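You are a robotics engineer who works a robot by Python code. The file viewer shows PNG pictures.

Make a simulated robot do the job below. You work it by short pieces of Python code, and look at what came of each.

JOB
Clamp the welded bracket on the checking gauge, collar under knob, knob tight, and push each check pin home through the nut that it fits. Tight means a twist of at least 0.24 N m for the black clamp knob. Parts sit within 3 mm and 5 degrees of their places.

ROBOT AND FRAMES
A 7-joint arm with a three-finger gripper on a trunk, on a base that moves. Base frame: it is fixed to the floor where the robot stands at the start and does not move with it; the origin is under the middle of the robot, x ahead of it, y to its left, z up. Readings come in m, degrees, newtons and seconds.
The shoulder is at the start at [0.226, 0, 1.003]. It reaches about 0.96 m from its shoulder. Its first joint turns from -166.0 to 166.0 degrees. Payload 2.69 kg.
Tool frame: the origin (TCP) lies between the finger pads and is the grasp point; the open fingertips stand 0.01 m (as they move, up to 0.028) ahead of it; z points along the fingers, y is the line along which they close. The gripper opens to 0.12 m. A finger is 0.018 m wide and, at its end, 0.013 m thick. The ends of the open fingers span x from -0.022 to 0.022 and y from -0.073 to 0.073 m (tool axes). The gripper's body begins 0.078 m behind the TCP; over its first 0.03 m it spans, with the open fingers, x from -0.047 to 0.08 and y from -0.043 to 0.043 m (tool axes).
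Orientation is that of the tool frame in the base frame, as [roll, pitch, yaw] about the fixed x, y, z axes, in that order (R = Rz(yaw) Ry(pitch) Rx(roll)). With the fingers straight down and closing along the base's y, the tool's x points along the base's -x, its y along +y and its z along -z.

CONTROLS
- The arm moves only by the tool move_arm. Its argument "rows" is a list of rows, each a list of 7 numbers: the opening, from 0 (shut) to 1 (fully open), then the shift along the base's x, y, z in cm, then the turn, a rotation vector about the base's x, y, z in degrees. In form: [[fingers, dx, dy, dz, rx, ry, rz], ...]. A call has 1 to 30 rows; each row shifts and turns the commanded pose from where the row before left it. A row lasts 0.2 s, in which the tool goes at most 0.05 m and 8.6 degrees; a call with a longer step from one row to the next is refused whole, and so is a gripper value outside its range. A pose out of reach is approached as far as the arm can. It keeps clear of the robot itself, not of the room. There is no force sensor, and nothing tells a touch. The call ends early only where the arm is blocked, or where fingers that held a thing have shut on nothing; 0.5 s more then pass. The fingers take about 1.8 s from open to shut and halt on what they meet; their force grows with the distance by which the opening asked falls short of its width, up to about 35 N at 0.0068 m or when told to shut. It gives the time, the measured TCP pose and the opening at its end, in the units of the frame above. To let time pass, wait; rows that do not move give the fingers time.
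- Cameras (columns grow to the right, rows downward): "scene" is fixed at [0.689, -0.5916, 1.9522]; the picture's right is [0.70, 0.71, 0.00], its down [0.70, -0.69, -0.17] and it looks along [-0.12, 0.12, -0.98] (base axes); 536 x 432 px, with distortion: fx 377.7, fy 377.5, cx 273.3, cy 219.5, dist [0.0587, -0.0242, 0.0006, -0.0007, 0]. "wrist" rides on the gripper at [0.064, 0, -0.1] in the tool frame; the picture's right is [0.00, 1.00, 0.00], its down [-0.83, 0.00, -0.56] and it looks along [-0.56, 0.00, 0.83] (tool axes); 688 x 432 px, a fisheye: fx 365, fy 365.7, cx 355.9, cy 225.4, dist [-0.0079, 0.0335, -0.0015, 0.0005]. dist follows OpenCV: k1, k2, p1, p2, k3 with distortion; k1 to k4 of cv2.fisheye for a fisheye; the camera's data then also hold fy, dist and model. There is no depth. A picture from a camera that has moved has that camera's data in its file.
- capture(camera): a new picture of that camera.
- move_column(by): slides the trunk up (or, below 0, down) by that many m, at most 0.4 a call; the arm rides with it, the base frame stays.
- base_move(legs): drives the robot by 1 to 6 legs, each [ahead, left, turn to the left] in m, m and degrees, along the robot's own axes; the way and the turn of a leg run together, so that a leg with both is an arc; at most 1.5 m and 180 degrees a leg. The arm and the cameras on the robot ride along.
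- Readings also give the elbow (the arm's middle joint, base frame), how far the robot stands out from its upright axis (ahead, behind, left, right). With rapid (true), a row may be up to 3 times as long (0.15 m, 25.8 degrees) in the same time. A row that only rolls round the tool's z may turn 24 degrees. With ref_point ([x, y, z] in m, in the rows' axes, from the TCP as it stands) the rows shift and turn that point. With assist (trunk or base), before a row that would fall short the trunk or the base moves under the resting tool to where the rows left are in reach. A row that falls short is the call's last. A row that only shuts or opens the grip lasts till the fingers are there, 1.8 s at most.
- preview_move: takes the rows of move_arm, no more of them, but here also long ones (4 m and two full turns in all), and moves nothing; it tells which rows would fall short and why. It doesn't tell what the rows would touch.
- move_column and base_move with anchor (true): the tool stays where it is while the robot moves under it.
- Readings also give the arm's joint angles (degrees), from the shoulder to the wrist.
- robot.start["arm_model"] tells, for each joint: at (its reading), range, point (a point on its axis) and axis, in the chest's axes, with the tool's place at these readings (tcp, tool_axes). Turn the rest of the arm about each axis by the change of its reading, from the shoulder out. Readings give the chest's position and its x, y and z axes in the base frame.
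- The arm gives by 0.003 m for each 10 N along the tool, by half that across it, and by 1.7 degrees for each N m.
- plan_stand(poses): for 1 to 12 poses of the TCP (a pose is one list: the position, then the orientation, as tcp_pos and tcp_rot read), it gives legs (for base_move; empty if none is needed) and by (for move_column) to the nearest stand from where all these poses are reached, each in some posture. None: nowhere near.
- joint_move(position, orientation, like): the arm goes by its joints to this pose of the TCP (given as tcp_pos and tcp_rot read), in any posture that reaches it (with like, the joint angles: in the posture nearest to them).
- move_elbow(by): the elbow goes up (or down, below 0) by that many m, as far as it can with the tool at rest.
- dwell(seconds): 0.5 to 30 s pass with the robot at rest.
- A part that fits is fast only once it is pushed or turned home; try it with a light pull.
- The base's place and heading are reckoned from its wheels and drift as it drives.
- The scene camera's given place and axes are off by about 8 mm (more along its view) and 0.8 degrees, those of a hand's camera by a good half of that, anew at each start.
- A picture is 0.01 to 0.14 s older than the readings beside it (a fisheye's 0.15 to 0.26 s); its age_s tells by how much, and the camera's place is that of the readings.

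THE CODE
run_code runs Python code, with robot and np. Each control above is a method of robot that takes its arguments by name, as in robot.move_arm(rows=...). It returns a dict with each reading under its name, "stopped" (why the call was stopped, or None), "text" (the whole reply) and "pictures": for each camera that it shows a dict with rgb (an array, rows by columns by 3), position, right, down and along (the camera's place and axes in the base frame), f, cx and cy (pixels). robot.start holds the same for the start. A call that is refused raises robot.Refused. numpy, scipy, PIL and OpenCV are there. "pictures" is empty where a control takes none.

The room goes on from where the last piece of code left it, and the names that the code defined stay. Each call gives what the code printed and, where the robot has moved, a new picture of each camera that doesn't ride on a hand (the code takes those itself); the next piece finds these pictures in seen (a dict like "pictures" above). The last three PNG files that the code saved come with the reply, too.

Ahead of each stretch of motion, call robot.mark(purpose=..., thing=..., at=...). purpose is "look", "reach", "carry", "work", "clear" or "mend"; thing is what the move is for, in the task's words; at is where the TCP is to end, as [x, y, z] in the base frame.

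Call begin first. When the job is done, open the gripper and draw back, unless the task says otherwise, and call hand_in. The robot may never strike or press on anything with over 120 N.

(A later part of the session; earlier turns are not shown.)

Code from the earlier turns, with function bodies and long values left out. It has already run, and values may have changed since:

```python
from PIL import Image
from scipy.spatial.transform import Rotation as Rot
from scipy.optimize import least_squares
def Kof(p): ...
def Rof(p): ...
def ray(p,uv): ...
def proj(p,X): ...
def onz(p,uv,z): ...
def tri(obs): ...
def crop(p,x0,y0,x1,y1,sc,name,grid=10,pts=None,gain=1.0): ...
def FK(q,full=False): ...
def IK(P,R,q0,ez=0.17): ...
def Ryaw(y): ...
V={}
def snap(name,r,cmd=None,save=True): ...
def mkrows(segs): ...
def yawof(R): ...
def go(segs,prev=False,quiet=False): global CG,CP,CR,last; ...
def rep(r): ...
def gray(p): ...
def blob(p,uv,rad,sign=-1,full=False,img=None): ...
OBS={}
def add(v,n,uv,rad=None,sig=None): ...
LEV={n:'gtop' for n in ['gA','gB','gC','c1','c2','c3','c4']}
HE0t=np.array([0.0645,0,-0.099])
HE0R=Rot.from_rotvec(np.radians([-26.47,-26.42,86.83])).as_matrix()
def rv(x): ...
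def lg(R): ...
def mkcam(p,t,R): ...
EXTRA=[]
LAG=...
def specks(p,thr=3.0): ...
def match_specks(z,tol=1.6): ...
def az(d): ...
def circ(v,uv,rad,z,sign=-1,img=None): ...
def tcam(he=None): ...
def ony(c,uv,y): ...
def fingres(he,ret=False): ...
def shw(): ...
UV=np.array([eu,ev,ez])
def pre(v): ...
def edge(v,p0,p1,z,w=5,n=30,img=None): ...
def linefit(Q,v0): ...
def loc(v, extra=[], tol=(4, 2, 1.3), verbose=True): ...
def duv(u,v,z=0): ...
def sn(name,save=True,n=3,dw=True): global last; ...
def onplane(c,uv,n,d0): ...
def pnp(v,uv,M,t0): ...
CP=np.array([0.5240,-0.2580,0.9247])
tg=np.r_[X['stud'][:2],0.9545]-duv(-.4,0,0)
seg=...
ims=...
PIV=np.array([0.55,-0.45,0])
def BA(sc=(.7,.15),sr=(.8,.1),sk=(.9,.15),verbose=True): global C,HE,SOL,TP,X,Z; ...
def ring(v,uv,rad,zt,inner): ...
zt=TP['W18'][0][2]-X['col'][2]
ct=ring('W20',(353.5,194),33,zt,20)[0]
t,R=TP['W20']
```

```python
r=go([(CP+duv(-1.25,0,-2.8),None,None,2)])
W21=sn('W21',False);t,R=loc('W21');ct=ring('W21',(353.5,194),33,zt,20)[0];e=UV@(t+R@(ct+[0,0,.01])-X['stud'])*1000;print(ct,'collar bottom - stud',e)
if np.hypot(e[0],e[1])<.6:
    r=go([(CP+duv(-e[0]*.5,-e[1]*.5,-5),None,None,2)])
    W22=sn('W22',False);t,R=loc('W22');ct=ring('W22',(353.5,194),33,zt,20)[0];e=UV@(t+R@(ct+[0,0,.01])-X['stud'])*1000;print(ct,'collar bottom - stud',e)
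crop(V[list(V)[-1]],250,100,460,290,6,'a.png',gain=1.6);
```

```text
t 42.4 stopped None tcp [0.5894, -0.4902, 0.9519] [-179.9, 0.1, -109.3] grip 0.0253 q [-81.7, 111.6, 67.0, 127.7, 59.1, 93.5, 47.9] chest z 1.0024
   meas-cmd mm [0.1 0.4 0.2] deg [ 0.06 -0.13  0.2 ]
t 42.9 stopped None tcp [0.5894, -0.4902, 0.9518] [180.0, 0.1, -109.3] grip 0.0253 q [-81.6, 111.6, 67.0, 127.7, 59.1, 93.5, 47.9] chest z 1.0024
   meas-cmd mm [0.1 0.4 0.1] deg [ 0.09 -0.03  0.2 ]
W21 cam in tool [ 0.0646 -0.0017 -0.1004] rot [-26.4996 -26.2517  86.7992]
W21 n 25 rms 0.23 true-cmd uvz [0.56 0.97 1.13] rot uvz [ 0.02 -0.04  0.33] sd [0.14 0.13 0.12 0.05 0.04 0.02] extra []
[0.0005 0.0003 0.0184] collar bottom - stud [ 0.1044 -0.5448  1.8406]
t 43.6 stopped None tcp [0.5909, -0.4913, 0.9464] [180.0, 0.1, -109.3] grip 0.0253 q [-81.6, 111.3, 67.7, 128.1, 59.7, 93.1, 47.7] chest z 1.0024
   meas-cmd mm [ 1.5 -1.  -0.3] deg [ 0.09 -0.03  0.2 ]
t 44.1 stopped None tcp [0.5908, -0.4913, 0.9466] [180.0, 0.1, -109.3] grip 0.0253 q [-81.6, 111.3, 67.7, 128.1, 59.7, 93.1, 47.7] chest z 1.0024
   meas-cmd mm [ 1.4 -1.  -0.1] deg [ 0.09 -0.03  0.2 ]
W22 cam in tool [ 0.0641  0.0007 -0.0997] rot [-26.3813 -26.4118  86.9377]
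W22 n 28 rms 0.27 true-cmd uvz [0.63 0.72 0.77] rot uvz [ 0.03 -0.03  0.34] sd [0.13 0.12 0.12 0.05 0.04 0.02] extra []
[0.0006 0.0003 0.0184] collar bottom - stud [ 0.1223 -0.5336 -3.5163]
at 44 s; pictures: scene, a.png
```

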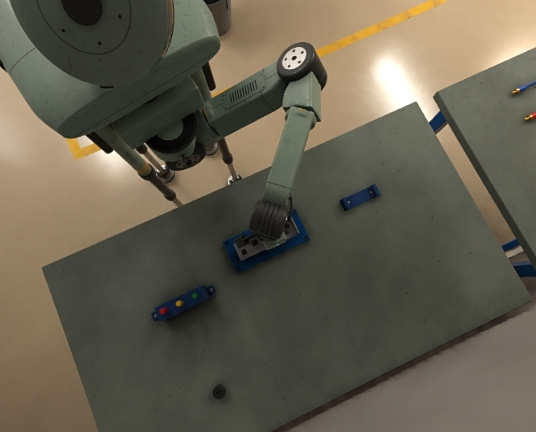

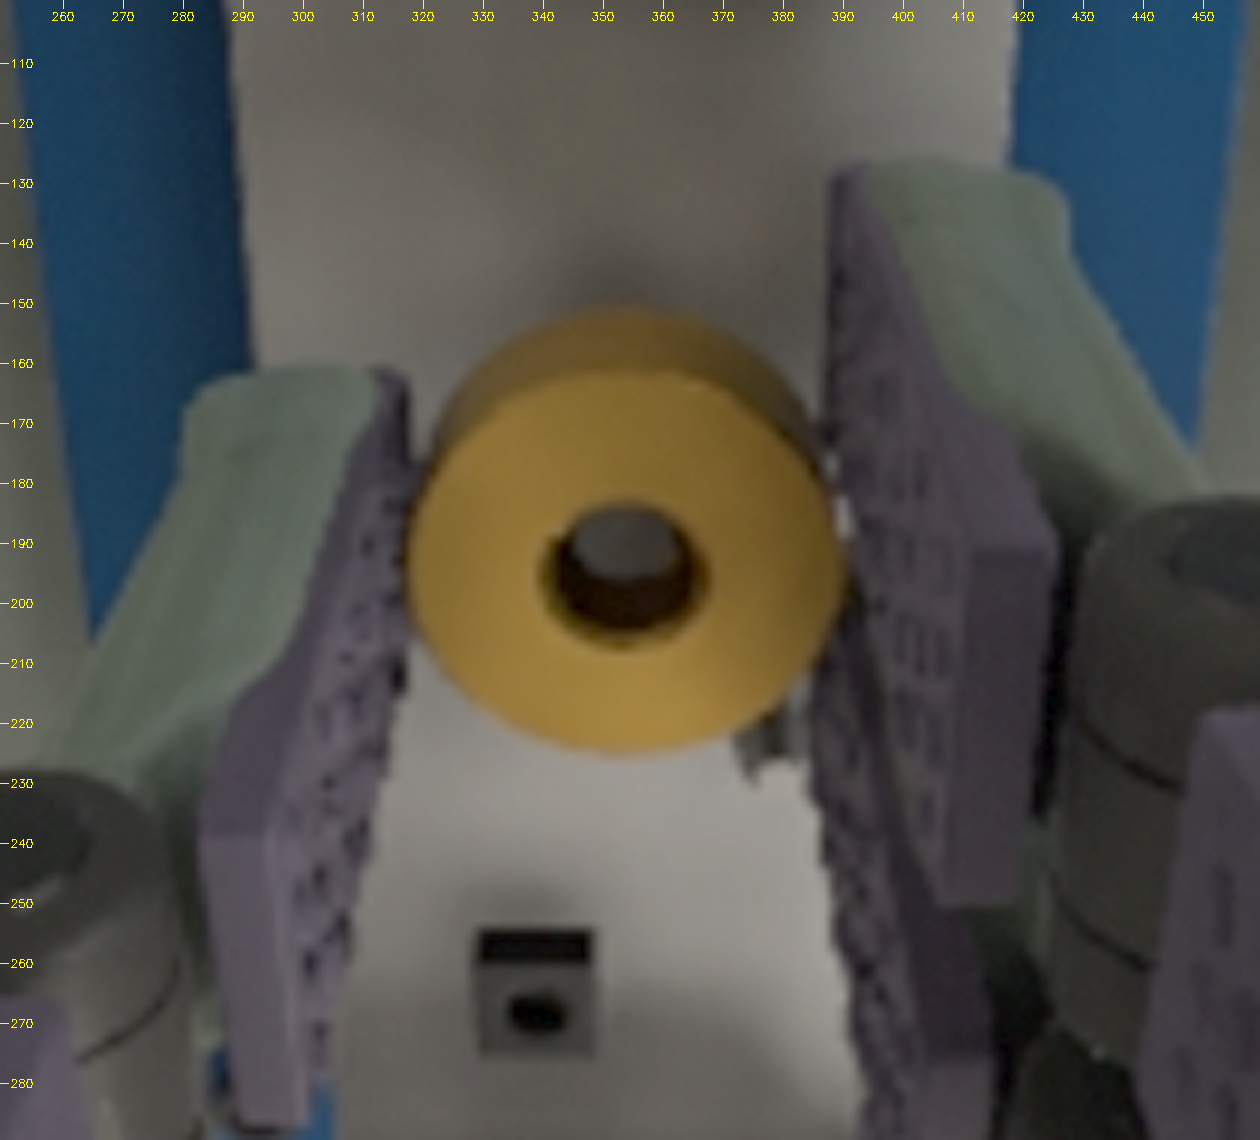

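```python
r=go([(CP+duv(-.1,.45,-14.4),None,None,4,'io')])
robot.mark(purpose='clear',thing='collar',at=list(CP+duv(0,0,35)))
r=go([(None,None,.31,1)])
W23=sn('W23',False,dw=False);t,R=loc('W23');crop(W23,250,100,460,290,6,'a.png',gain=1.6,pts=[proj(C['W23'],X['stud'])]);
kp=np.r_[X['knob'][:2],0.935]+duv(-4,8,0)
seg=[(CP+duv(0,0,25),None,.36,2,'i'),(CP+duv(20,-20,48),262,.42,2),(kp+duv(-40,45,35),322,.5,9),(kp,340.5,.5,3,'o')]
go(seg+[(np.r_[X['knob'][:2],0.89],None,None,3),(kp+duv(0,0,10),350,None,3),(np.r_[X['stud'][:2],.965],70.5,None,12)],prev=True)
```

```text
t 45.3 stopped None tcp [0.5918, -0.4899, 0.9322] [180.0, 0.1, -109.3] grip 0.0253 q [-81.6, 110.4, 69.4, 129.2, 61.4, 91.9, 47.4] chest z 1.0024
   meas-cmd mm [ 2.4 -0.  -0.1] deg [ 0.09 -0.03  0.2 ]
t 46.1 stopped None tcp [0.5915, -0.4894, 0.9322] [180.0, 0.1, -109.3] grip 0.0373 q [-81.6, 110.4, 69.4, 129.2, 61.3, 92.0, 47.5] chest z 1.0024
   meas-cmd mm [ 2.1  0.5 -0.1] deg [ 0.09 -0.03  0.2 ]
W23 cam in tool [ 0.0648  0.0013 -0.0986] rot [-26.5126 -26.3271  86.8817]
W23 n 26 rms 0.23 true-cmd uvz [0.59 1.16 1.3 ] rot uvz [ 0.04 -0.02  0.33] sd [0.12 0.11 0.1  0.05 0.03 0.02] extra []
34 3.6623598638267127 8.016666666666653
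Traceback (most recent call last):
  File "code45", line 8, in <module>
    go(seg+[(np.r_[X['knob'][:2],0.89],None,None,3),(kp+duv(0,0,10),350,None,3),(np.r_[X['stud'][:2],.965],70.5,None,12)],prev=True)
    ~~^^^^^^^^^^^^^^^^^^^^^^^^^^^^^^^^^^^^^^^^^^^^^^^^^^^^^^^^^^^^^^^^^^^^^^^^^^^^^^^^^^^^^^^^^^^^^^^^^^^^^^^^^^^^^^^^^^^^^^^^^^^^^^
  File "code7", line 26, in go
    print(robot.preview_move(rows=rows)['text']);return
          ~~~~~~~~~~~~~~~~~~^^^^^^^^^^^
Refused: the rows must be a list of 1 to 30 entries
at 46 s; pictures: scene, a.png
```

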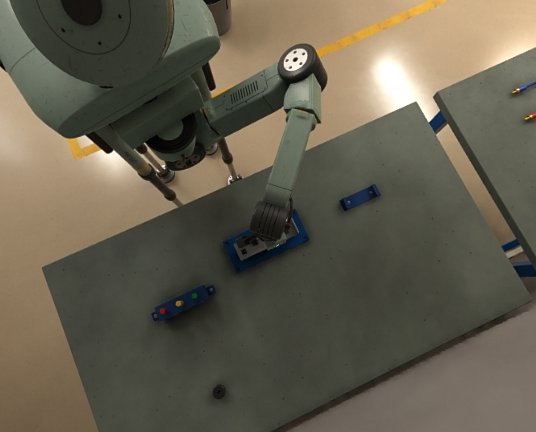

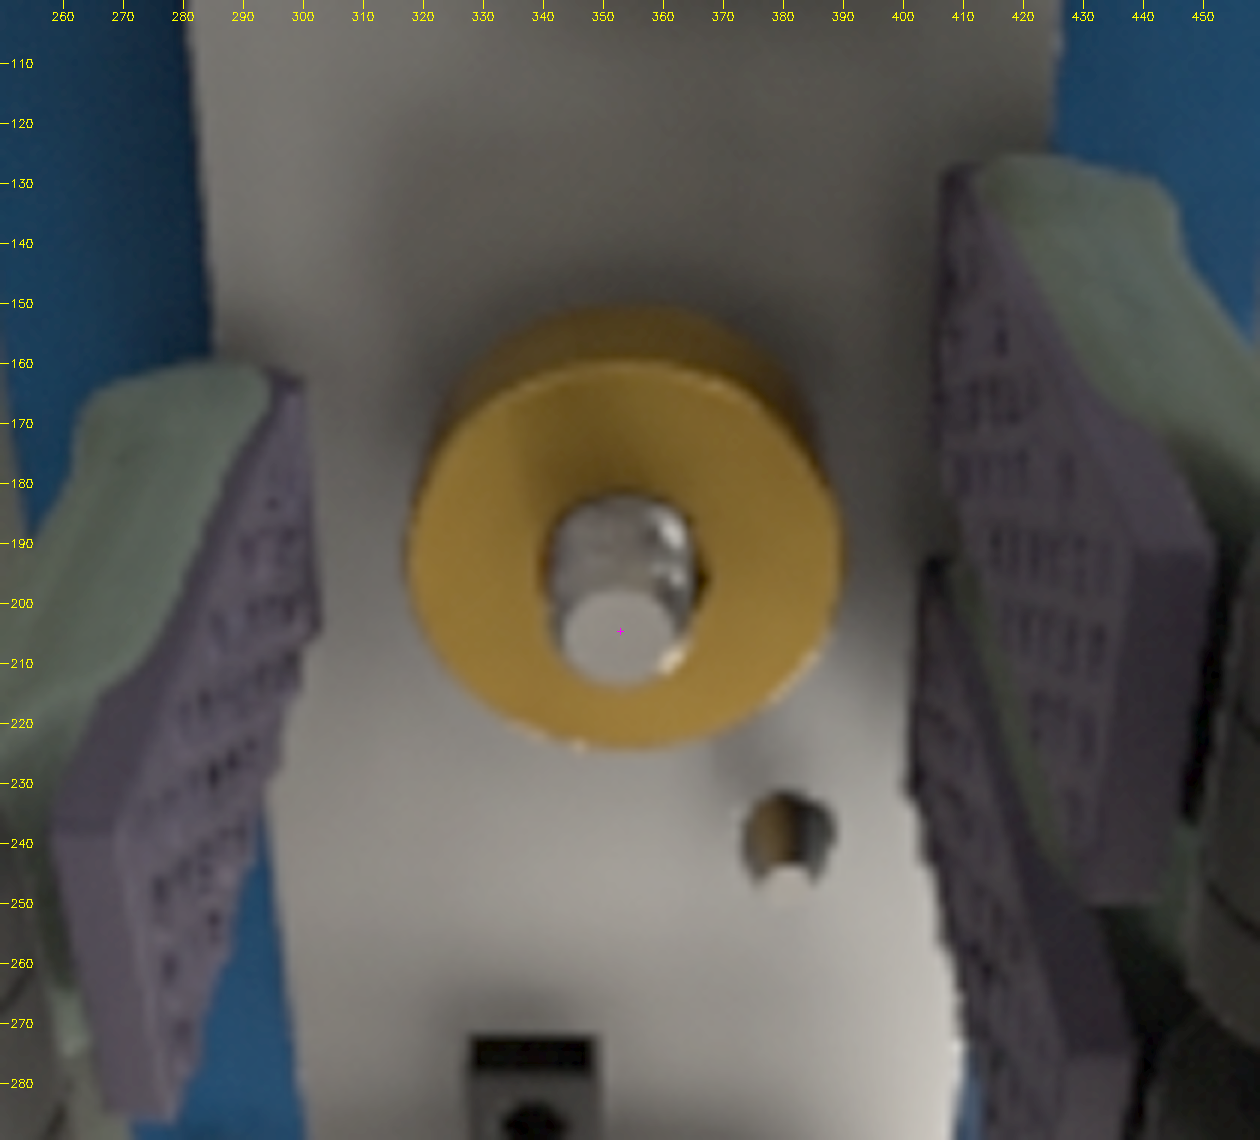

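```python
def ok(segs):
    tx=robot.preview_move(rows=mkrows(segs)[0])['text'];print(tx);return tx.startswith('every row')
if ok(seg+[(np.r_[X['knob'][:2],0.89],None,None,1),(kp+duv(0,0,10),350,None,1),(np.r_[X['stud'][:2],.965],70.5,None,10)]):
    robot.mark(purpose='reach',thing='black clamp knob',at=[0.786,-0.8675,0.892])
    r=go(seg)
    W24=sn('W24',True);t,R=loc('W24',tol=(8,4,2,1.3));print(proj(C['W24'],X['knob']))
    crop(W24,290,110,420,230,9,'a.png',gain=2.0,pts=[proj(C['W24'],X['knob'])]);
```

```text
every row is in reach
t 49.9 stopped None tcp [0.7862, -0.8572, 0.9358] [-179.8, 0.0, -19.6] grip 0.0596 q [-5.3, 110.0, 95.6, 58.2, 70.3, 96.0, -43.2] chest z 1.0029
   meas-cmd mm [1.1 1.5 0.8] deg [ 0.19 -0.07 -0.1 ]
t 50.4 stopped None tcp [0.7864, -0.8571, 0.9358] [-179.8, 0.1, -19.6] grip 0.0596 q [-5.2, 110.0, 95.6, 58.0, 70.3, 96.1, -43.2] chest z 1.0029
   meas-cmd mm [1.3 1.6 0.8] deg [ 0.22  0.03 -0.1 ]
W24 cam in tool [ 0.0646  0.0014 -0.0994] rot [-26.3871 -26.236   86.8979]
W24 n 13 rms 0.71 true-cmd uvz [0.56 0.5  1.1 ] rot uvz [ 0.27  0.04 -0.04] sd [0.22 0.2  0.17 0.06 0.09 0.04] extra []
[372.751  147.4806]
at 50 s; pictures: scene, W24.png, a.png
```

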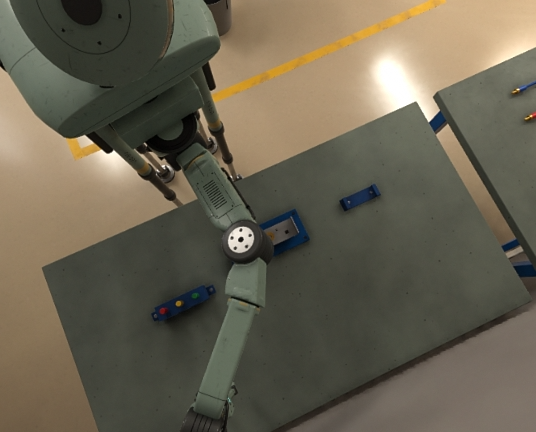

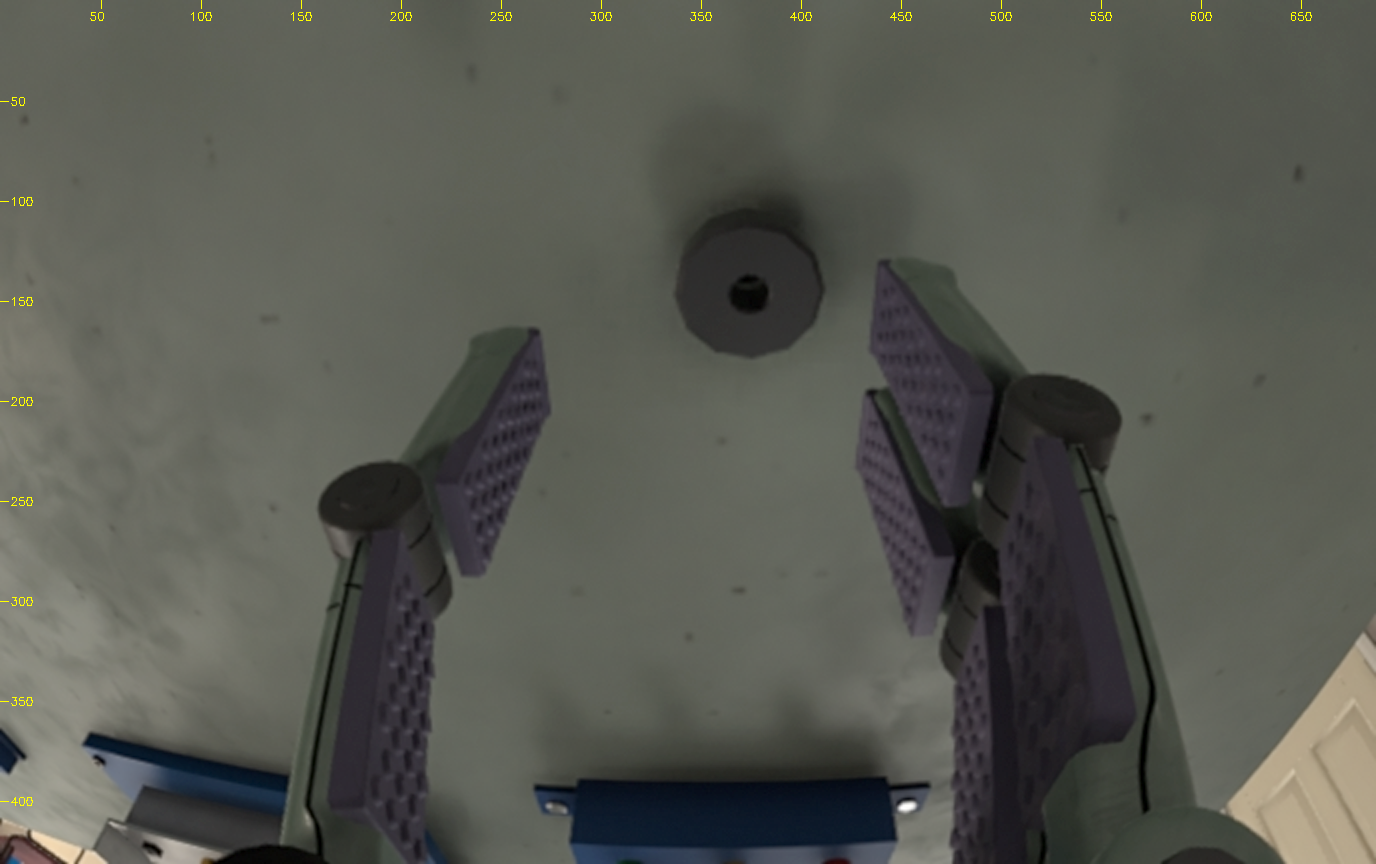

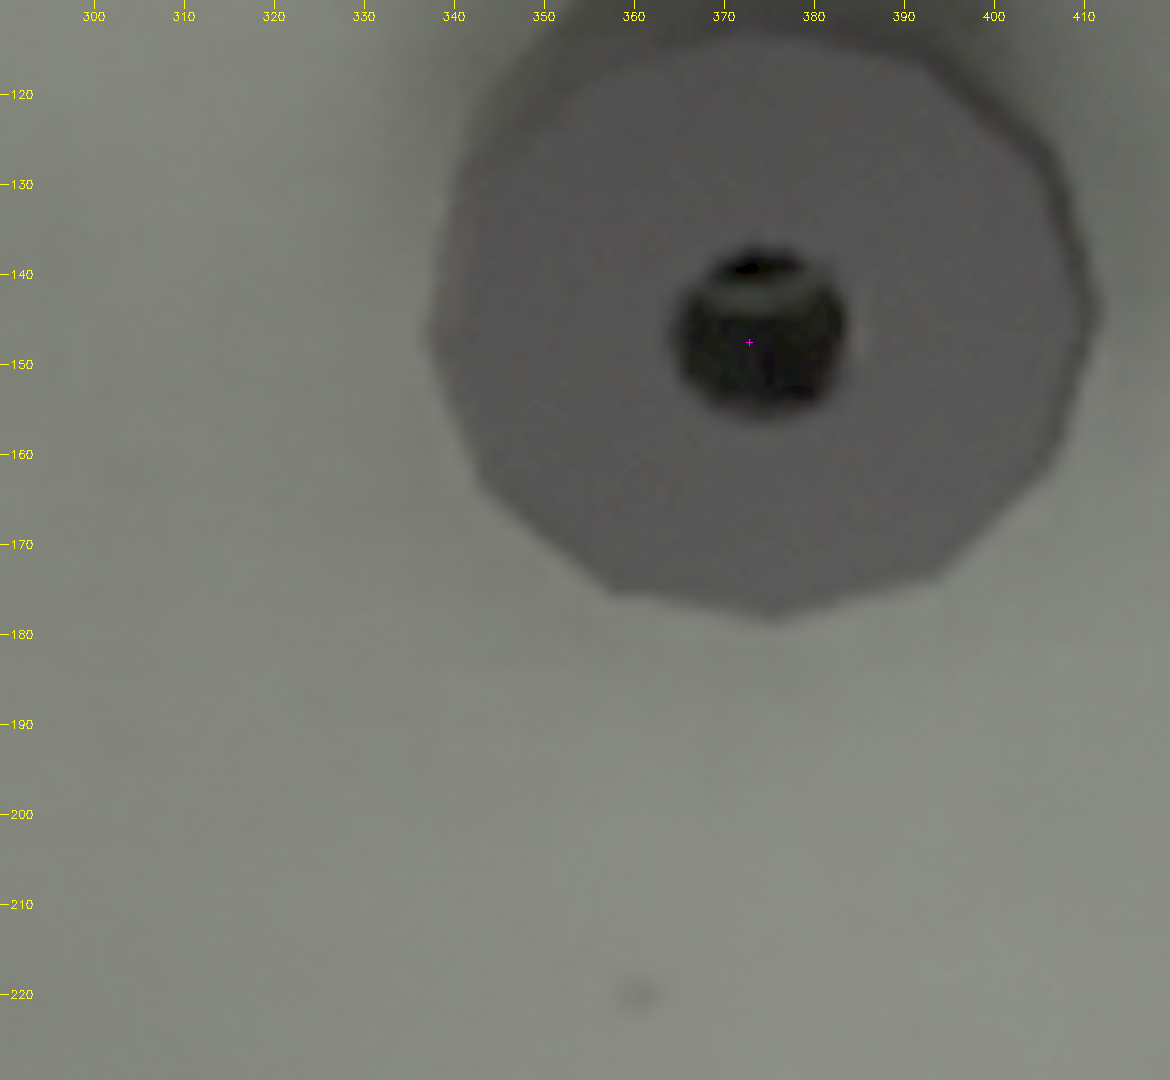

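```python
add('W24','knob',(374,146.6),sig=.4);add('W23','stud',(352.8,205.7),sig=.4)
for v in ['W21','W22']: C.pop(v,None)
match_specks(Z['tab'],3);BA(verbose=False);match_specks(Z['tab']);BA(verbose=['W23','W24','W1','W2','S0']);print(X['knob'],X['stud'])
vs=[(412,144.5),(406.5,161.8),(393.7,174),(375.3,179),(357.3,175.5),(343.3,163.5),(336.5,146.5)]
P=onz(C['W24'],vs,X['knob'][2])[:,:2]
f=lambda x:(P-x[:2]-x[2]*np.c_[np.cos(np.radians(x[3]+30*np.arange(7))),np.sin(np.radians(x[3]+30*np.arange(7)))]*1).ravel()*1000
f2=lambda x:(P-x[:2]-x[2]*np.c_[np.cos(np.radians(x[3]-30*np.arange(7))),np.sin(np.radians(x[3]-30*np.arange(7)))]*1).ravel()*1000
o=least_squares(f2,[.786,-.867,.017,250]);print(o.x,o.fun.round(2))
print('bottom near vertex',np.linalg.norm(onz(C['W24'],(373.5,103.5),Z['tab'])[:2]-o.x[:2]))
crop(W24,325,90,425,190,11,'a.png',gain=2.2);
```

```text
102 specks
cost 469.5 n 1036 HE [-1.66  1.63  4.22 -0.02  0.16  0.54] +- [0.3  0.13 0.74 0.03 0.04 0.05]
off [ 0.05  0.75  0.62  0.01 -0.08 -0.18] off2 [ 0.78  0.27  0.73  0.01 -0.02 -0.16] base [ 0.13 -0.55 -0.12] {'bolt': (0.8745, 0.9), 'brtop': (0.8827, 0.8), 'gtop': (0.9019, 0.9), 'pintop': (0.9246, 1.1), 'tab': (0.8599, 0.8)}
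99 specks
cost 342.2 n 1024 HE [-1.71  1.62  4.39 -0.02  0.16  0.54] +- [0.3  0.13 0.74 0.03 0.04 0.05]
off [ 0.05  0.75  0.62  0.01 -0.08 -0.18] off2 [ 0.79  0.27  0.72  0.01 -0.02 -0.15] base [ 0.13 -0.54 -0.13] {'bolt': (0.8744, 0.9), 'brtop': (0.8825, 0.8), 'gtop': (0.9018, 0.8), 'pintop': (0.9244, 1.1), 'tab': (0.8597, 0.8)}
W1 [ 1.2   2.13  0.44  0.13 -0.13  0.3 ] 42 rms 0.23 []
W2 [-0.69 -0.32 -1.66 -0.1  -0.05 -0.04] 50 rms 0.2 []
S0 [ 5.46  2.77 -6.54  0.71  0.01 -0.04] 47 rms 0.15 []
W23 [ 1.02  0.83  1.16  0.05 -0.05  0.33] 27 rms 0.1 []
W24 [ 1.5   1.05  1.05  0.21 -0.01  0.06] 19 rms 0.11 []
[ 0.7869 -0.8674  0.8784] [ 0.5899 -0.4897  0.9229]
[  0.7874  -0.8678   0.0168 252.7945] [-0.01  0.06 -0.03  0.15 -0.01 -0.17 -0.    0.02 -0.15 -0.05  0.03 -0.14
  0.17  0.12]
bottom near vertex 0.014402810033182934
at 50 s; pictures: a.png
```

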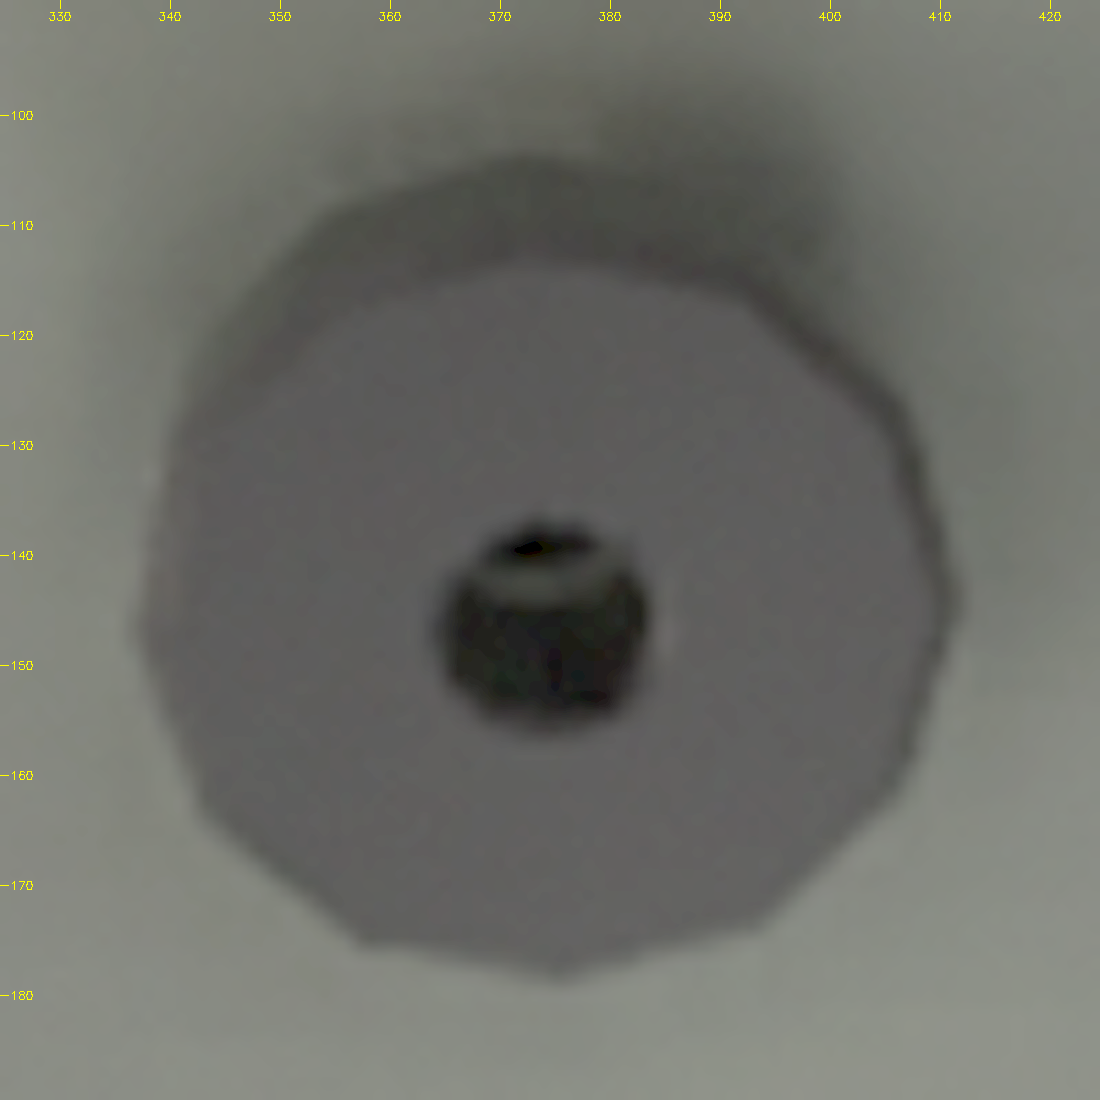

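```python
KN=np.r_[o.x[:2],X['knob'][2]];off=TP['W24'][0]-CP
tg=np.r_[KN[:2],0.8930]-off
r=go([(tg+duv(0,0,20),342.7,.45,3,'i'),(tg,None,.40,3,'o')])
W25=sn('W25',False);t,R=loc('W25',tol=(8,4,2,1.3));print('knob in tool',R.T@(KN-t))
crop(W25,250,110,460,290,6,'a.png',gain=2.0,pts=[proj(C['W25'],KN)]);
```

```text
t 52.0 stopped None tcp [0.7862, -0.8679, 0.8925] [-179.7, 0.2, -17.0] grip 0.0478 q [-4.4, 106.8, 97.6, 59.3, 71.9, 92.6, -46.9] chest z 1.0029
   meas-cmd mm [0.3 1.  0.5] deg [0.35 0.1  0.3 ]
t 52.5 stopped None tcp [0.7862, -0.868, 0.8928] [-179.7, 0.2, -17.0] grip 0.0478 q [-4.4, 106.9, 97.6, 59.3, 71.9, 92.6, -46.9] chest z 1.0029
   meas-cmd mm [0.3 0.9 0.8] deg [0.35 0.1  0.3 ]
W25 cam in tool [ 0.0652  0.001  -0.0994] rot [-26.4315 -26.3336  87.0344]
W25 n 13 rms 0.68 true-cmd uvz [0.62 0.   0.44] rot uvz [0.32 0.14 0.25] sd [0.15 0.17 0.13 0.06 0.08 0.05] extra []
knob in tool [ 0.0005 -0.0014  0.014 ]
at 52 s; pictures: scene, a.png
```

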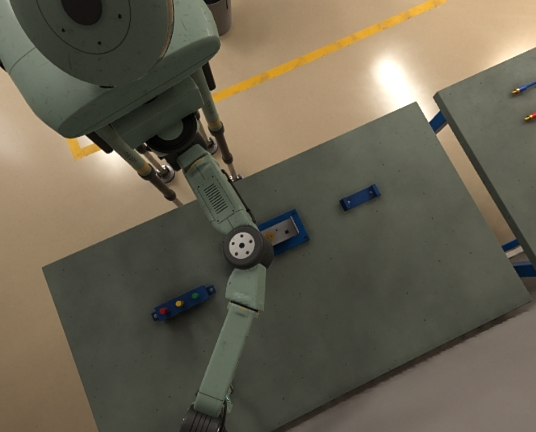

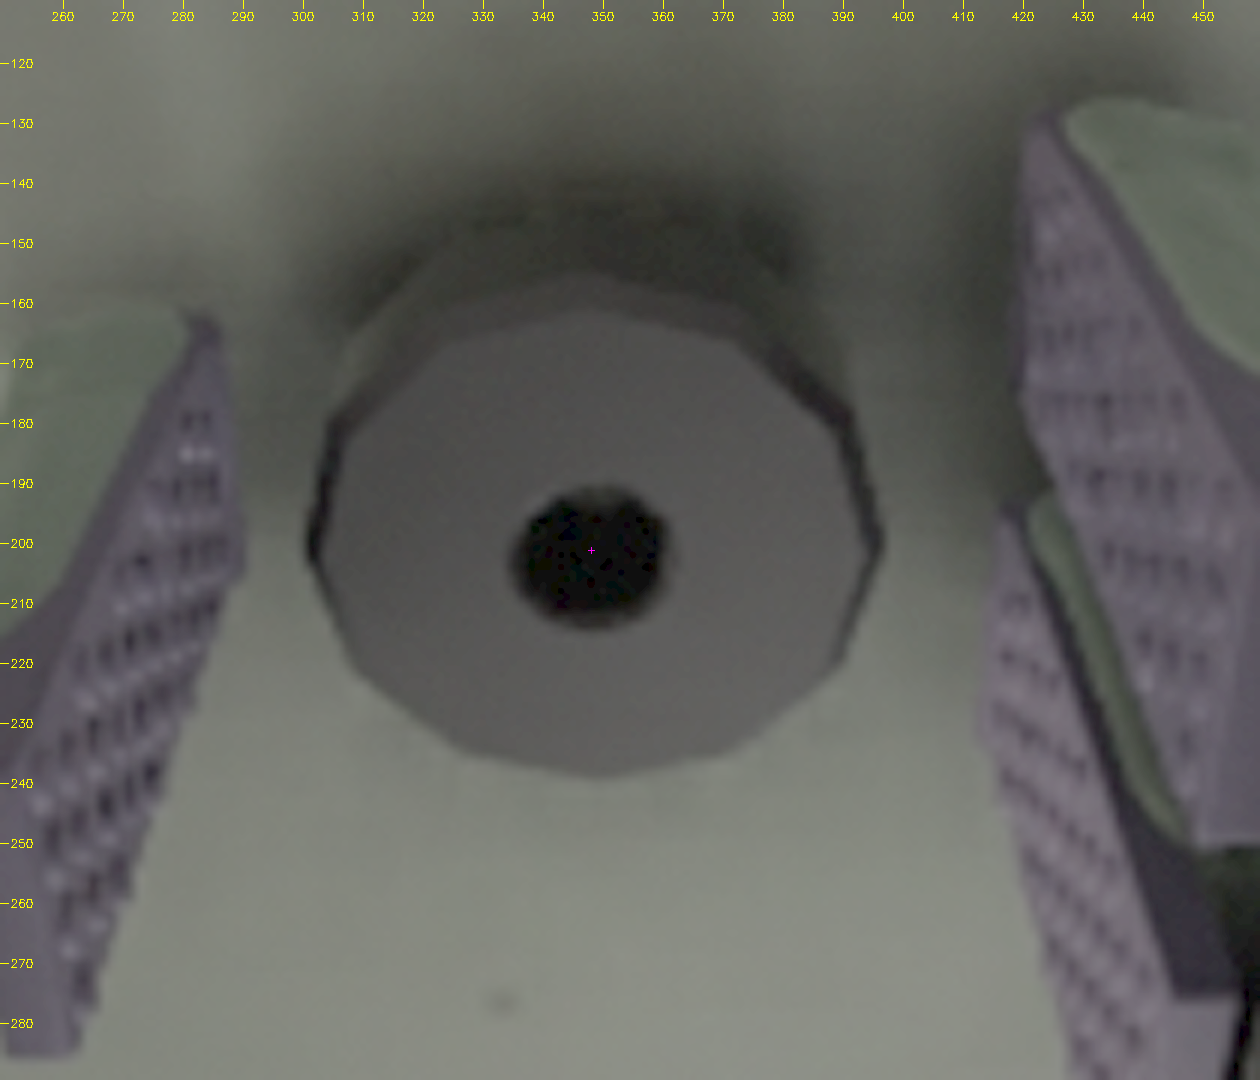

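```python
r=go([(CP+duv(.3,1.4,0),None,.34,1),(None,None,.247,1)])
W26=sn('W26',False);t,R=loc('W26',tol=(8,4,2,1.3));print('knob in tool',R.T@(KN-t))
crop(W26,280,120,420,260,8,'a.png',gain=2.0,pts=[proj(C['W26'],KN)]);
```

```text
t 53.3 stopped None tcp [0.7871, -0.8665, 0.8923] [-179.7, 0.2, -17.0] grip 0.0331 q [-4.7, 106.9, 97.5, 59.5, 71.8, 92.5, -46.8] chest z 1.0029
   meas-cmd mm [0.5 1.2 0.3] deg [0.35 0.1  0.3 ]
t 53.8 stopped None tcp [0.7871, -0.8665, 0.8923] [-179.7, 0.2, -17.0] grip 0.033 q [-4.7, 106.9, 97.5, 59.6, 71.8, 92.5, -46.8] chest z 1.0029
   meas-cmd mm [0.5 1.2 0.3] deg [0.35 0.1  0.3 ]
W26 cam in tool [ 0.0634  0.0009 -0.0993] rot [-26.3301 -26.2833  87.0311]
W26 n 13 rms 0.58 true-cmd uvz [0.29 0.85 0.58] rot uvz [0.31 0.14 0.24] sd [0.15 0.16 0.13 0.05 0.08 0.05] extra []
knob in tool [0.0005 0.0009 0.0141]
at 54 s; pictures: scene, a.png
```

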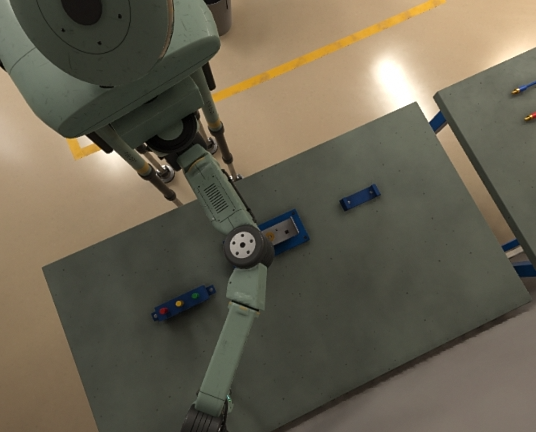

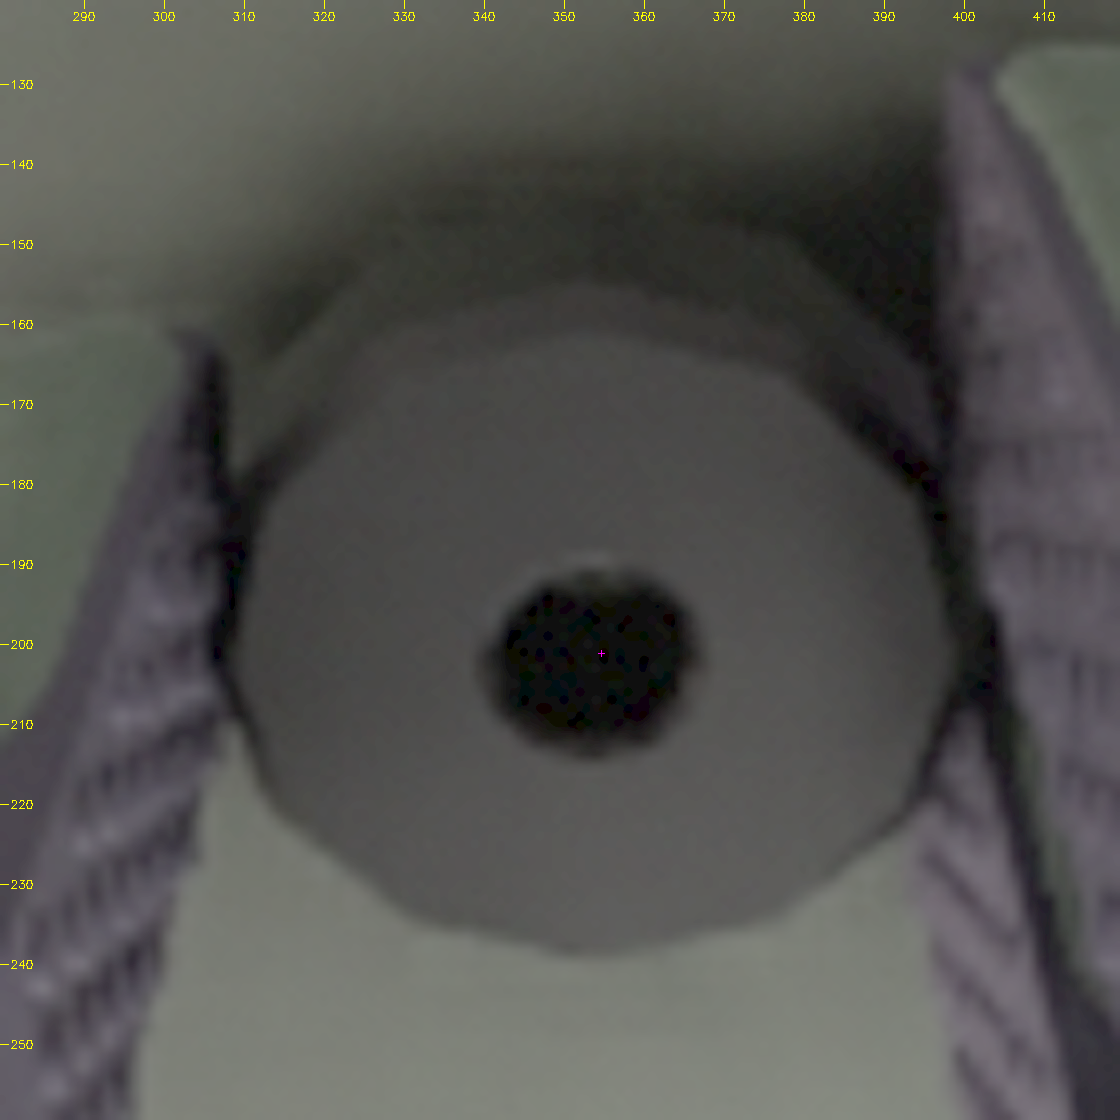

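```python
kb=TP['W26'][0][2]-Z['tab'];kt=onz(tcam(),(353.7,202.3),kb-.0195);print(kb,kt)
tg=np.r_[X['stud'][:2],X['stud'][2]+kb+.003]-np.array([.0008,.0006,.0008])
robot.mark(purpose='carry',thing='black clamp knob',at=list(tg-[0,0,.004]))
seg=[(CP+duv(-4,4,30),351,None,2,'i'),(CP+duv(-50,47,70),367,None,2),(tg+duv(22,-20,14),440,None,9),(tg,455,None,3,'o')]
go(seg,prev=True)
if ok(seg):
    r=go(seg)
    W27=sn('W27',True);t,R=loc('W27',tol=(8,4,2,1.3))
    print('knob bottom - stud',UV@(t+R@np.r_[kt[:2],kb]-X['stud'])*1000)
```

```text
0.03278087487208492 [0.0005 0.0006 0.0133]
16 3.7299463803116546 8.111111111111116
every row is in reach
every row is in reach
t 57.5 stopped None tcp [0.5891, -0.4887, 0.9594] [179.9, -0.1, 94.9] grip 0.0332 q [-82.2, 112.6, 66.5, 127.2, 58.0, 93.5, -155.5] chest z 1.0029
   meas-cmd mm [0.  1.6 1.6] deg [ 0.11 -0.09 -0.1 ]
t 58.0 stopped None tcp [0.5889, -0.4888, 0.9593] [-179.9, -0.1, 94.7] grip 0.0332 q [-82.2, 112.7, 66.5, 127.3, 58.0, 93.5, -155.5] chest z 1.0028
   meas-cmd mm [-0.2  1.5  1.5] deg [ 0.09  0.11 -0.3 ]
W27 cam in tool [ 0.0638  0.0005 -0.0986] rot [-26.5831 -26.3002  86.7672]
W27 n 26 rms 0.69 true-cmd uvz [ 0.1  -0.13  1.26] rot uvz [ 0.1   0.03 -0.08] sd [0.17 0.14 0.17 0.05 0.04 0.03] extra []
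knob bottom - stud [-0.1638 -0.2388  3.4577]
at 58 s; pictures: scene, W27.png
```

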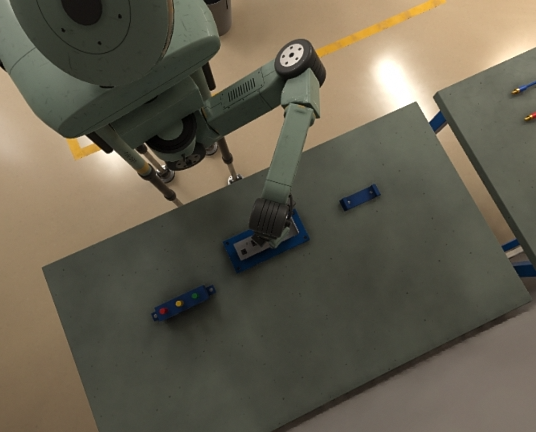

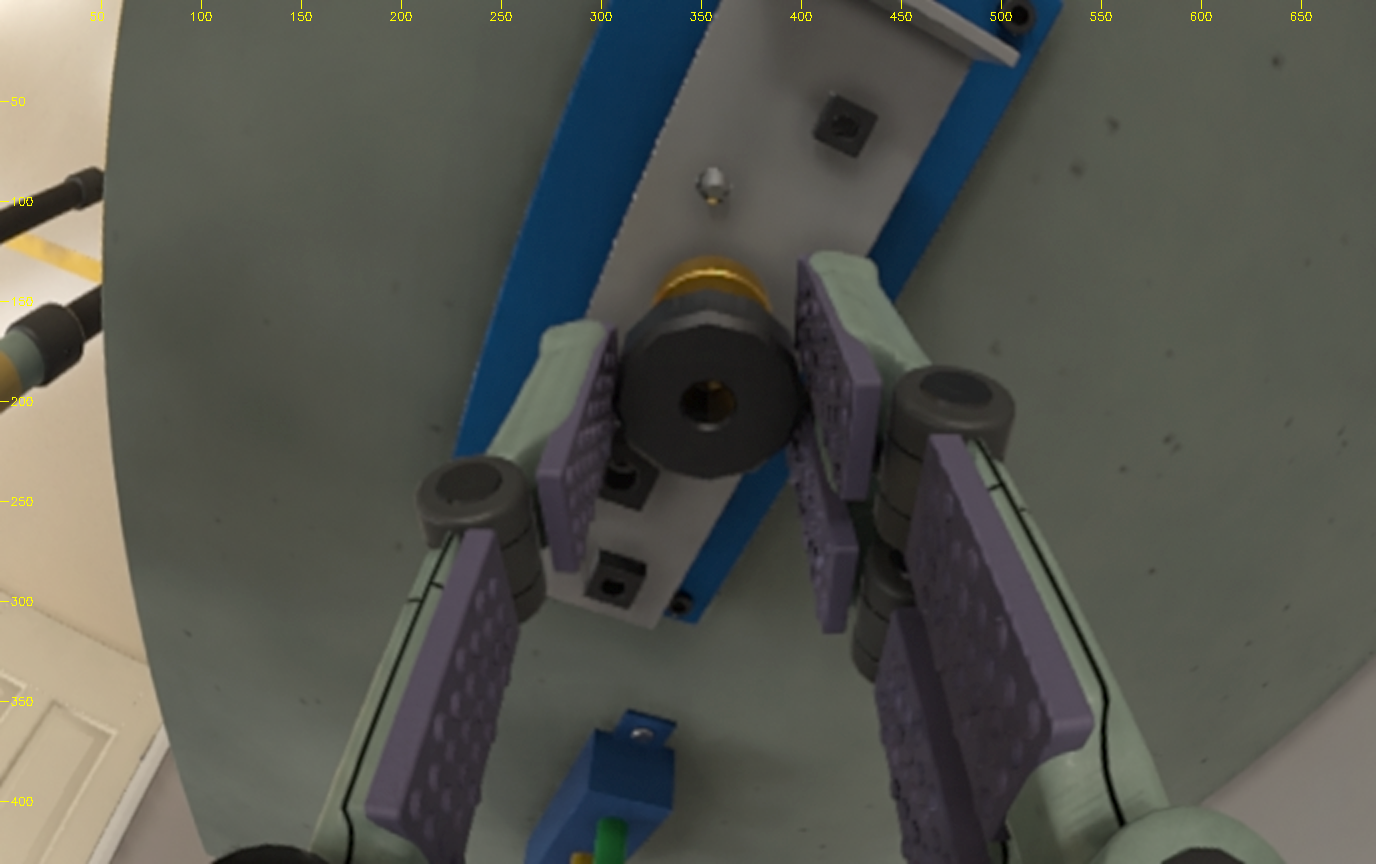

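```python
C.pop('W26',None)
add('W25','knob',(348.2,202.3),sig=.4)
ims=[crop(W27,400,35,450,85,10,None,gain=2.0),crop(W27,285,265,335,315,10,None,gain=2.0),crop(W27,485,0,535,50,10,None,gain=2.0,pts=[proj(C['W27'],X['b4'])])]
ims2=[crop(W27,290,212,340,262,10,None,gain=2.0),crop(W27,315,280,365,330,10,None,gain=2.0,pts=[proj(C['W27'],X['b2'])]),crop(W23,315,262,365,312,10,None,gain=2.0)]
Image.fromarray(np.vstack([np.hstack(ims),np.hstack(ims2)])).save('b.png')
match_specks(Z['tab'],2.5);BA(verbose=False);match_specks(Z['tab']);BA(verbose=['W23','W24','W25','W27']);print(X['knob'],X['stud'])
t,R=TP['W27'];kb=TP['W25'][0][2]+.00014-Z['tab'];kt=onz(tcam(),(353.7,202.3),kb-(X['knob'][2]-Z['tab']));print(kb,kt)
print('knob bottom - stud',UV@(t+R@np.r_[kt[:2],kb]-X['stud'])*1000)
cc=X['stud']+[0,0,-.0085]+duv(-.2,-.1)
ang=np.radians(np.arange(0,360,15));ringp=np.c_[np.cos(ang),np.sin(ang),0*ang]
crop(W27,280,110,420,250,8,'a.png',gain=2.0,pts=list(proj(C['W27'],cc+.013*ringp))+[(353.7,202.3)]);
```

```text
122 specks
cost 485.0 n 1176 HE [-2.09  1.57  5.   -0.03  0.15  0.52] +- [0.23 0.12 0.68 0.03 0.03 0.04]
off [ 0.11  0.75  0.62  0.02 -0.08 -0.18] off2 [ 0.74  0.41  0.82  0.05 -0.02 -0.11] base [ 0.02 -0.15 -0.13] {'bolt': (0.8739, 0.9), 'brtop': (0.8821, 0.7), 'gtop': (0.9013, 0.8), 'pintop': (0.9239, 1.1), 'tab': (0.8593, 0.7)}
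119 specks
cost 441.5 n 1170 HE [-2.09  1.56  5.   -0.04  0.15  0.52] +- [0.23 0.12 0.68 0.03 0.03 0.04]
off [ 0.11  0.75  0.62  0.02 -0.08 -0.18] off2 [ 0.74  0.41  0.82  0.05 -0.02 -0.11] base [ 0.03 -0.15 -0.13] {'bolt': (0.8739, 0.9), 'brtop': (0.8821, 0.7), 'gtop': (0.9013, 0.8), 'pintop': (0.9239, 1.1), 'tab': (0.8593, 0.7)}
W23 [ 1.16  0.75  1.18  0.06 -0.06  0.34] 27 rms 0.1 []
W24 [ 2.18  1.36  1.28  0.22 -0.01  0.06] 32 rms 0.19 []
W25 [1.19 0.27 0.59 0.31 0.03 0.28] 28 rms 0.19 []
W27 [ 0.33  0.47  1.16  0.09  0.   -0.07] 33 rms 0.21 []
[ 0.787  -0.867   0.8777] [ 0.5902 -0.4895  0.9223]
0.033355916510514505 [-0.0005  0.0005  0.0149]
knob bottom - stud [ 0.1002 -0.8357  3.3093]
at 58 s; pictures: b.png, a.png
```

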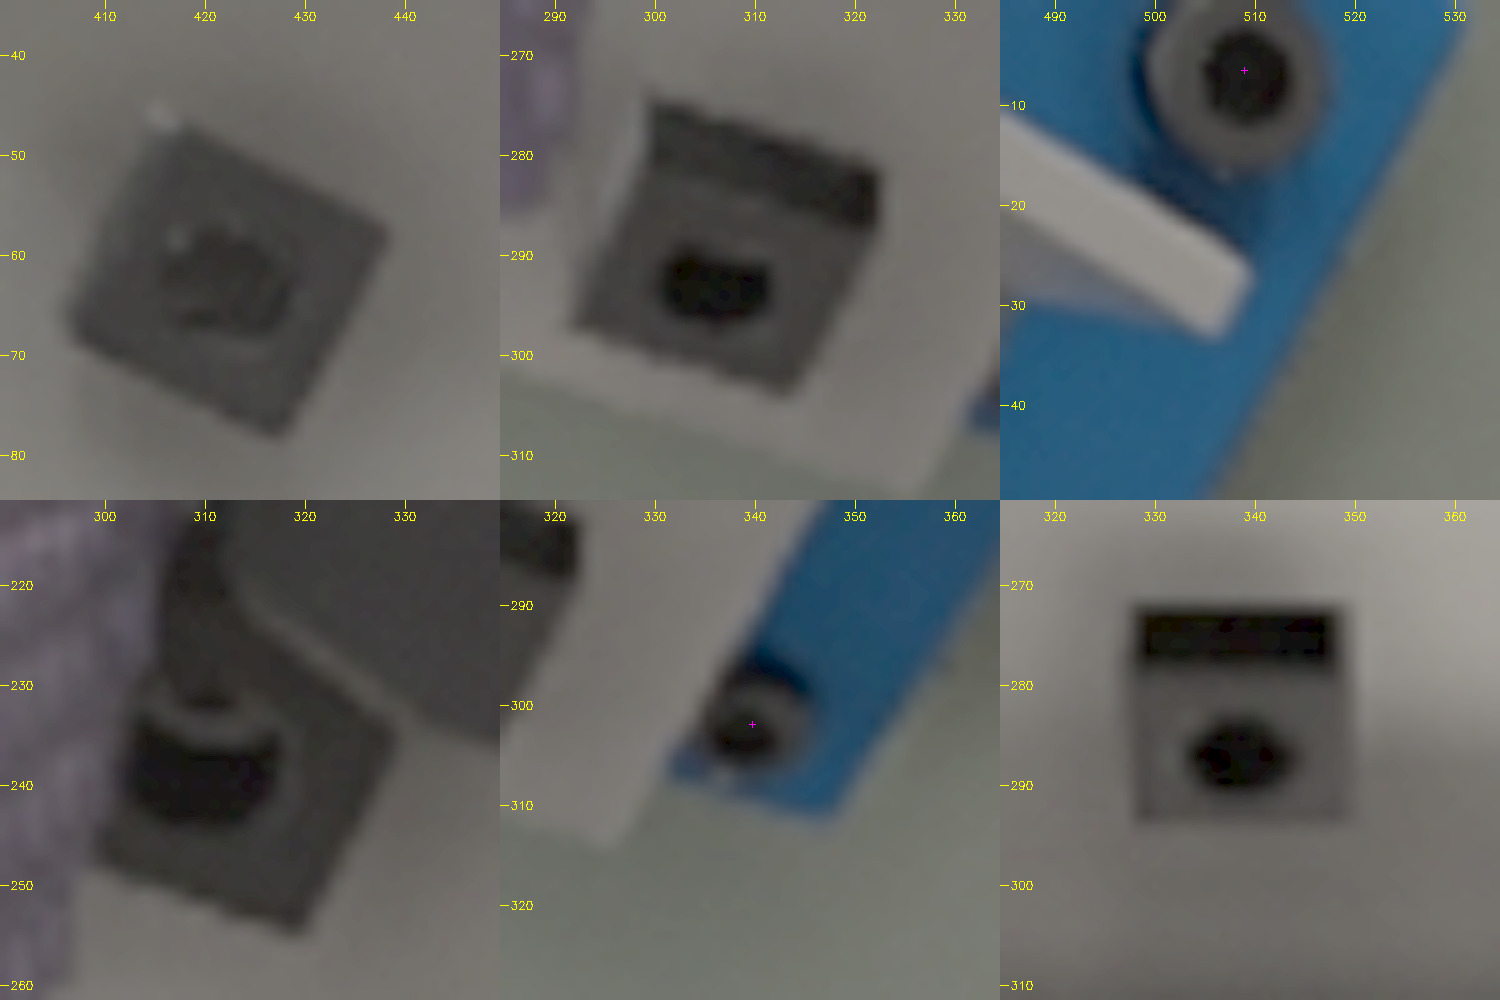

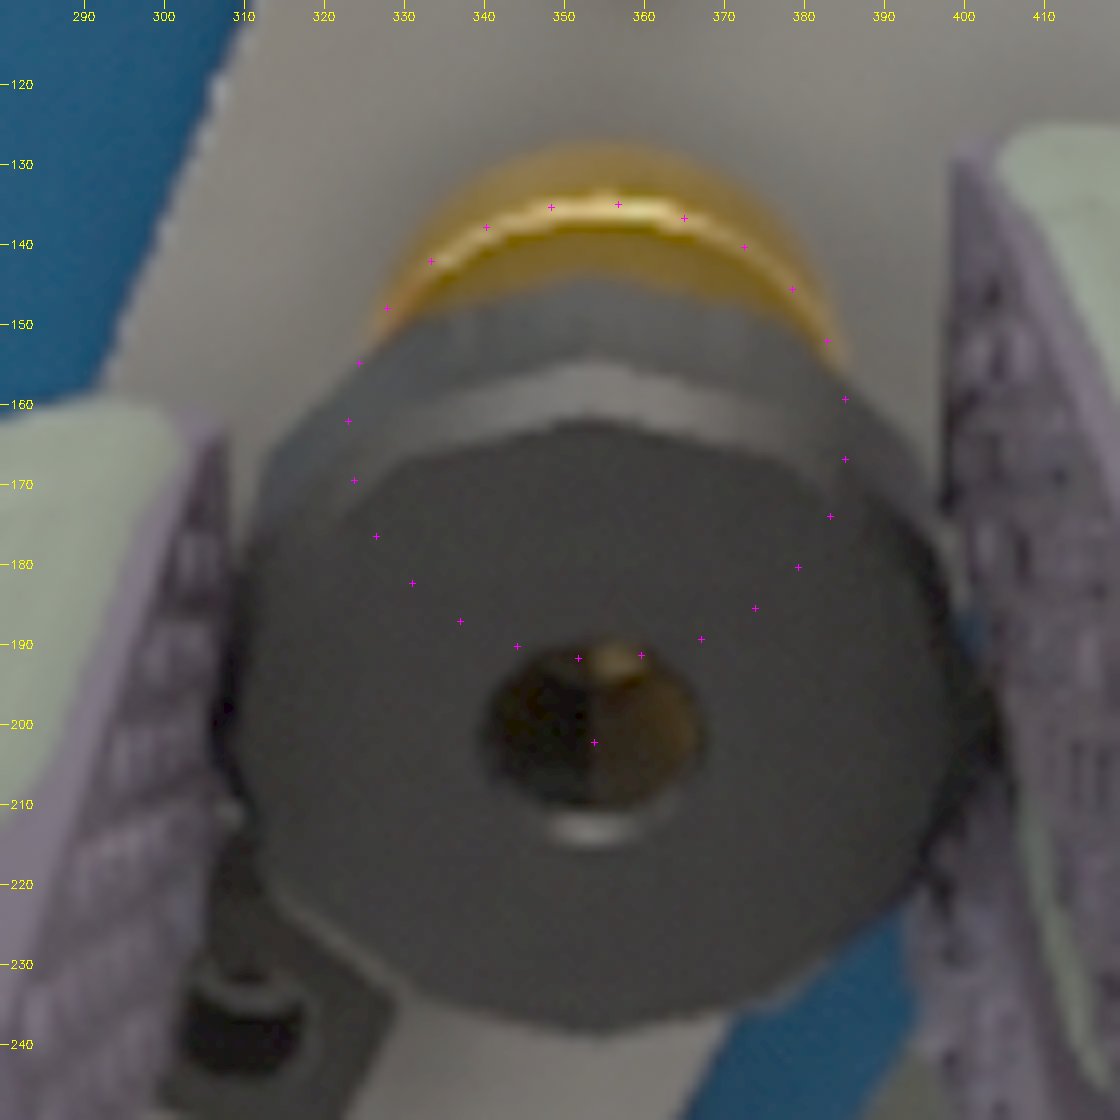

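```python
kt=onz(tcam(),(353.7,201.9),kb-.0187);print(kt)
def kstate(v,ref='W27'):
    t,R=loc(v,tol=(8,4,2,1.3))
    a=gray(V[ref])[140:245,310:400];b=gray(V[v])[140:245,310:400]
    e=UV@(t+R@np.r_[kt[:2],kb]-X['stud'])*1000
    print('knob bottom - stud',e.round(2),'yaw',round(yawof(R),2));return e
r=go([(CP+duv(-.05,.55,-5.5),None,None,3,'o')])
W28=sn('W28',False);kstate('W28')
Image.fromarray(np.hstack([crop(V[v],295,120,415,250,6,None,gain=2.0,pts=[(353.7,201.9)]) for v in ['W27','W28']])).save('a.png')
```

```text
[-0.0002  0.0005  0.0147]
t 58.7 stopped None tcp [0.5879, -0.489, 0.9539] [-179.9, -0.1, 94.7] grip 0.0332 q [-82.2, 112.4, 67.1, 127.7, 58.6, 93.0, -155.6] chest z 1.0029
   meas-cmd mm [-1.3  0.8  1.6] deg [ 0.09  0.11 -0.3 ]
t 59.2 stopped None tcp [0.5879, -0.4891, 0.9539] [-179.9, -0.1, 94.7] grip 0.0332 q [-82.2, 112.4, 67.1, 127.7, 58.6, 93.0, -155.6] chest z 1.0029
   meas-cmd mm [-1.3  0.7  1.6] deg [ 0.09  0.11 -0.3 ]
W28 cam in tool [ 0.063   0.0013 -0.0998] rot [-26.497  -26.3211  86.773 ]
W28 n 28 rms 0.52 true-cmd uvz [0.48 0.01 1.83] rot uvz [ 0.08  0.02 -0.08] sd [0.16 0.13 0.15 0.05 0.04 0.03] extra []
knob bottom - stud [ 0.25 -0.53 -1.52] yaw 94.92
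at 59 s; pictures: scene, a.png
```

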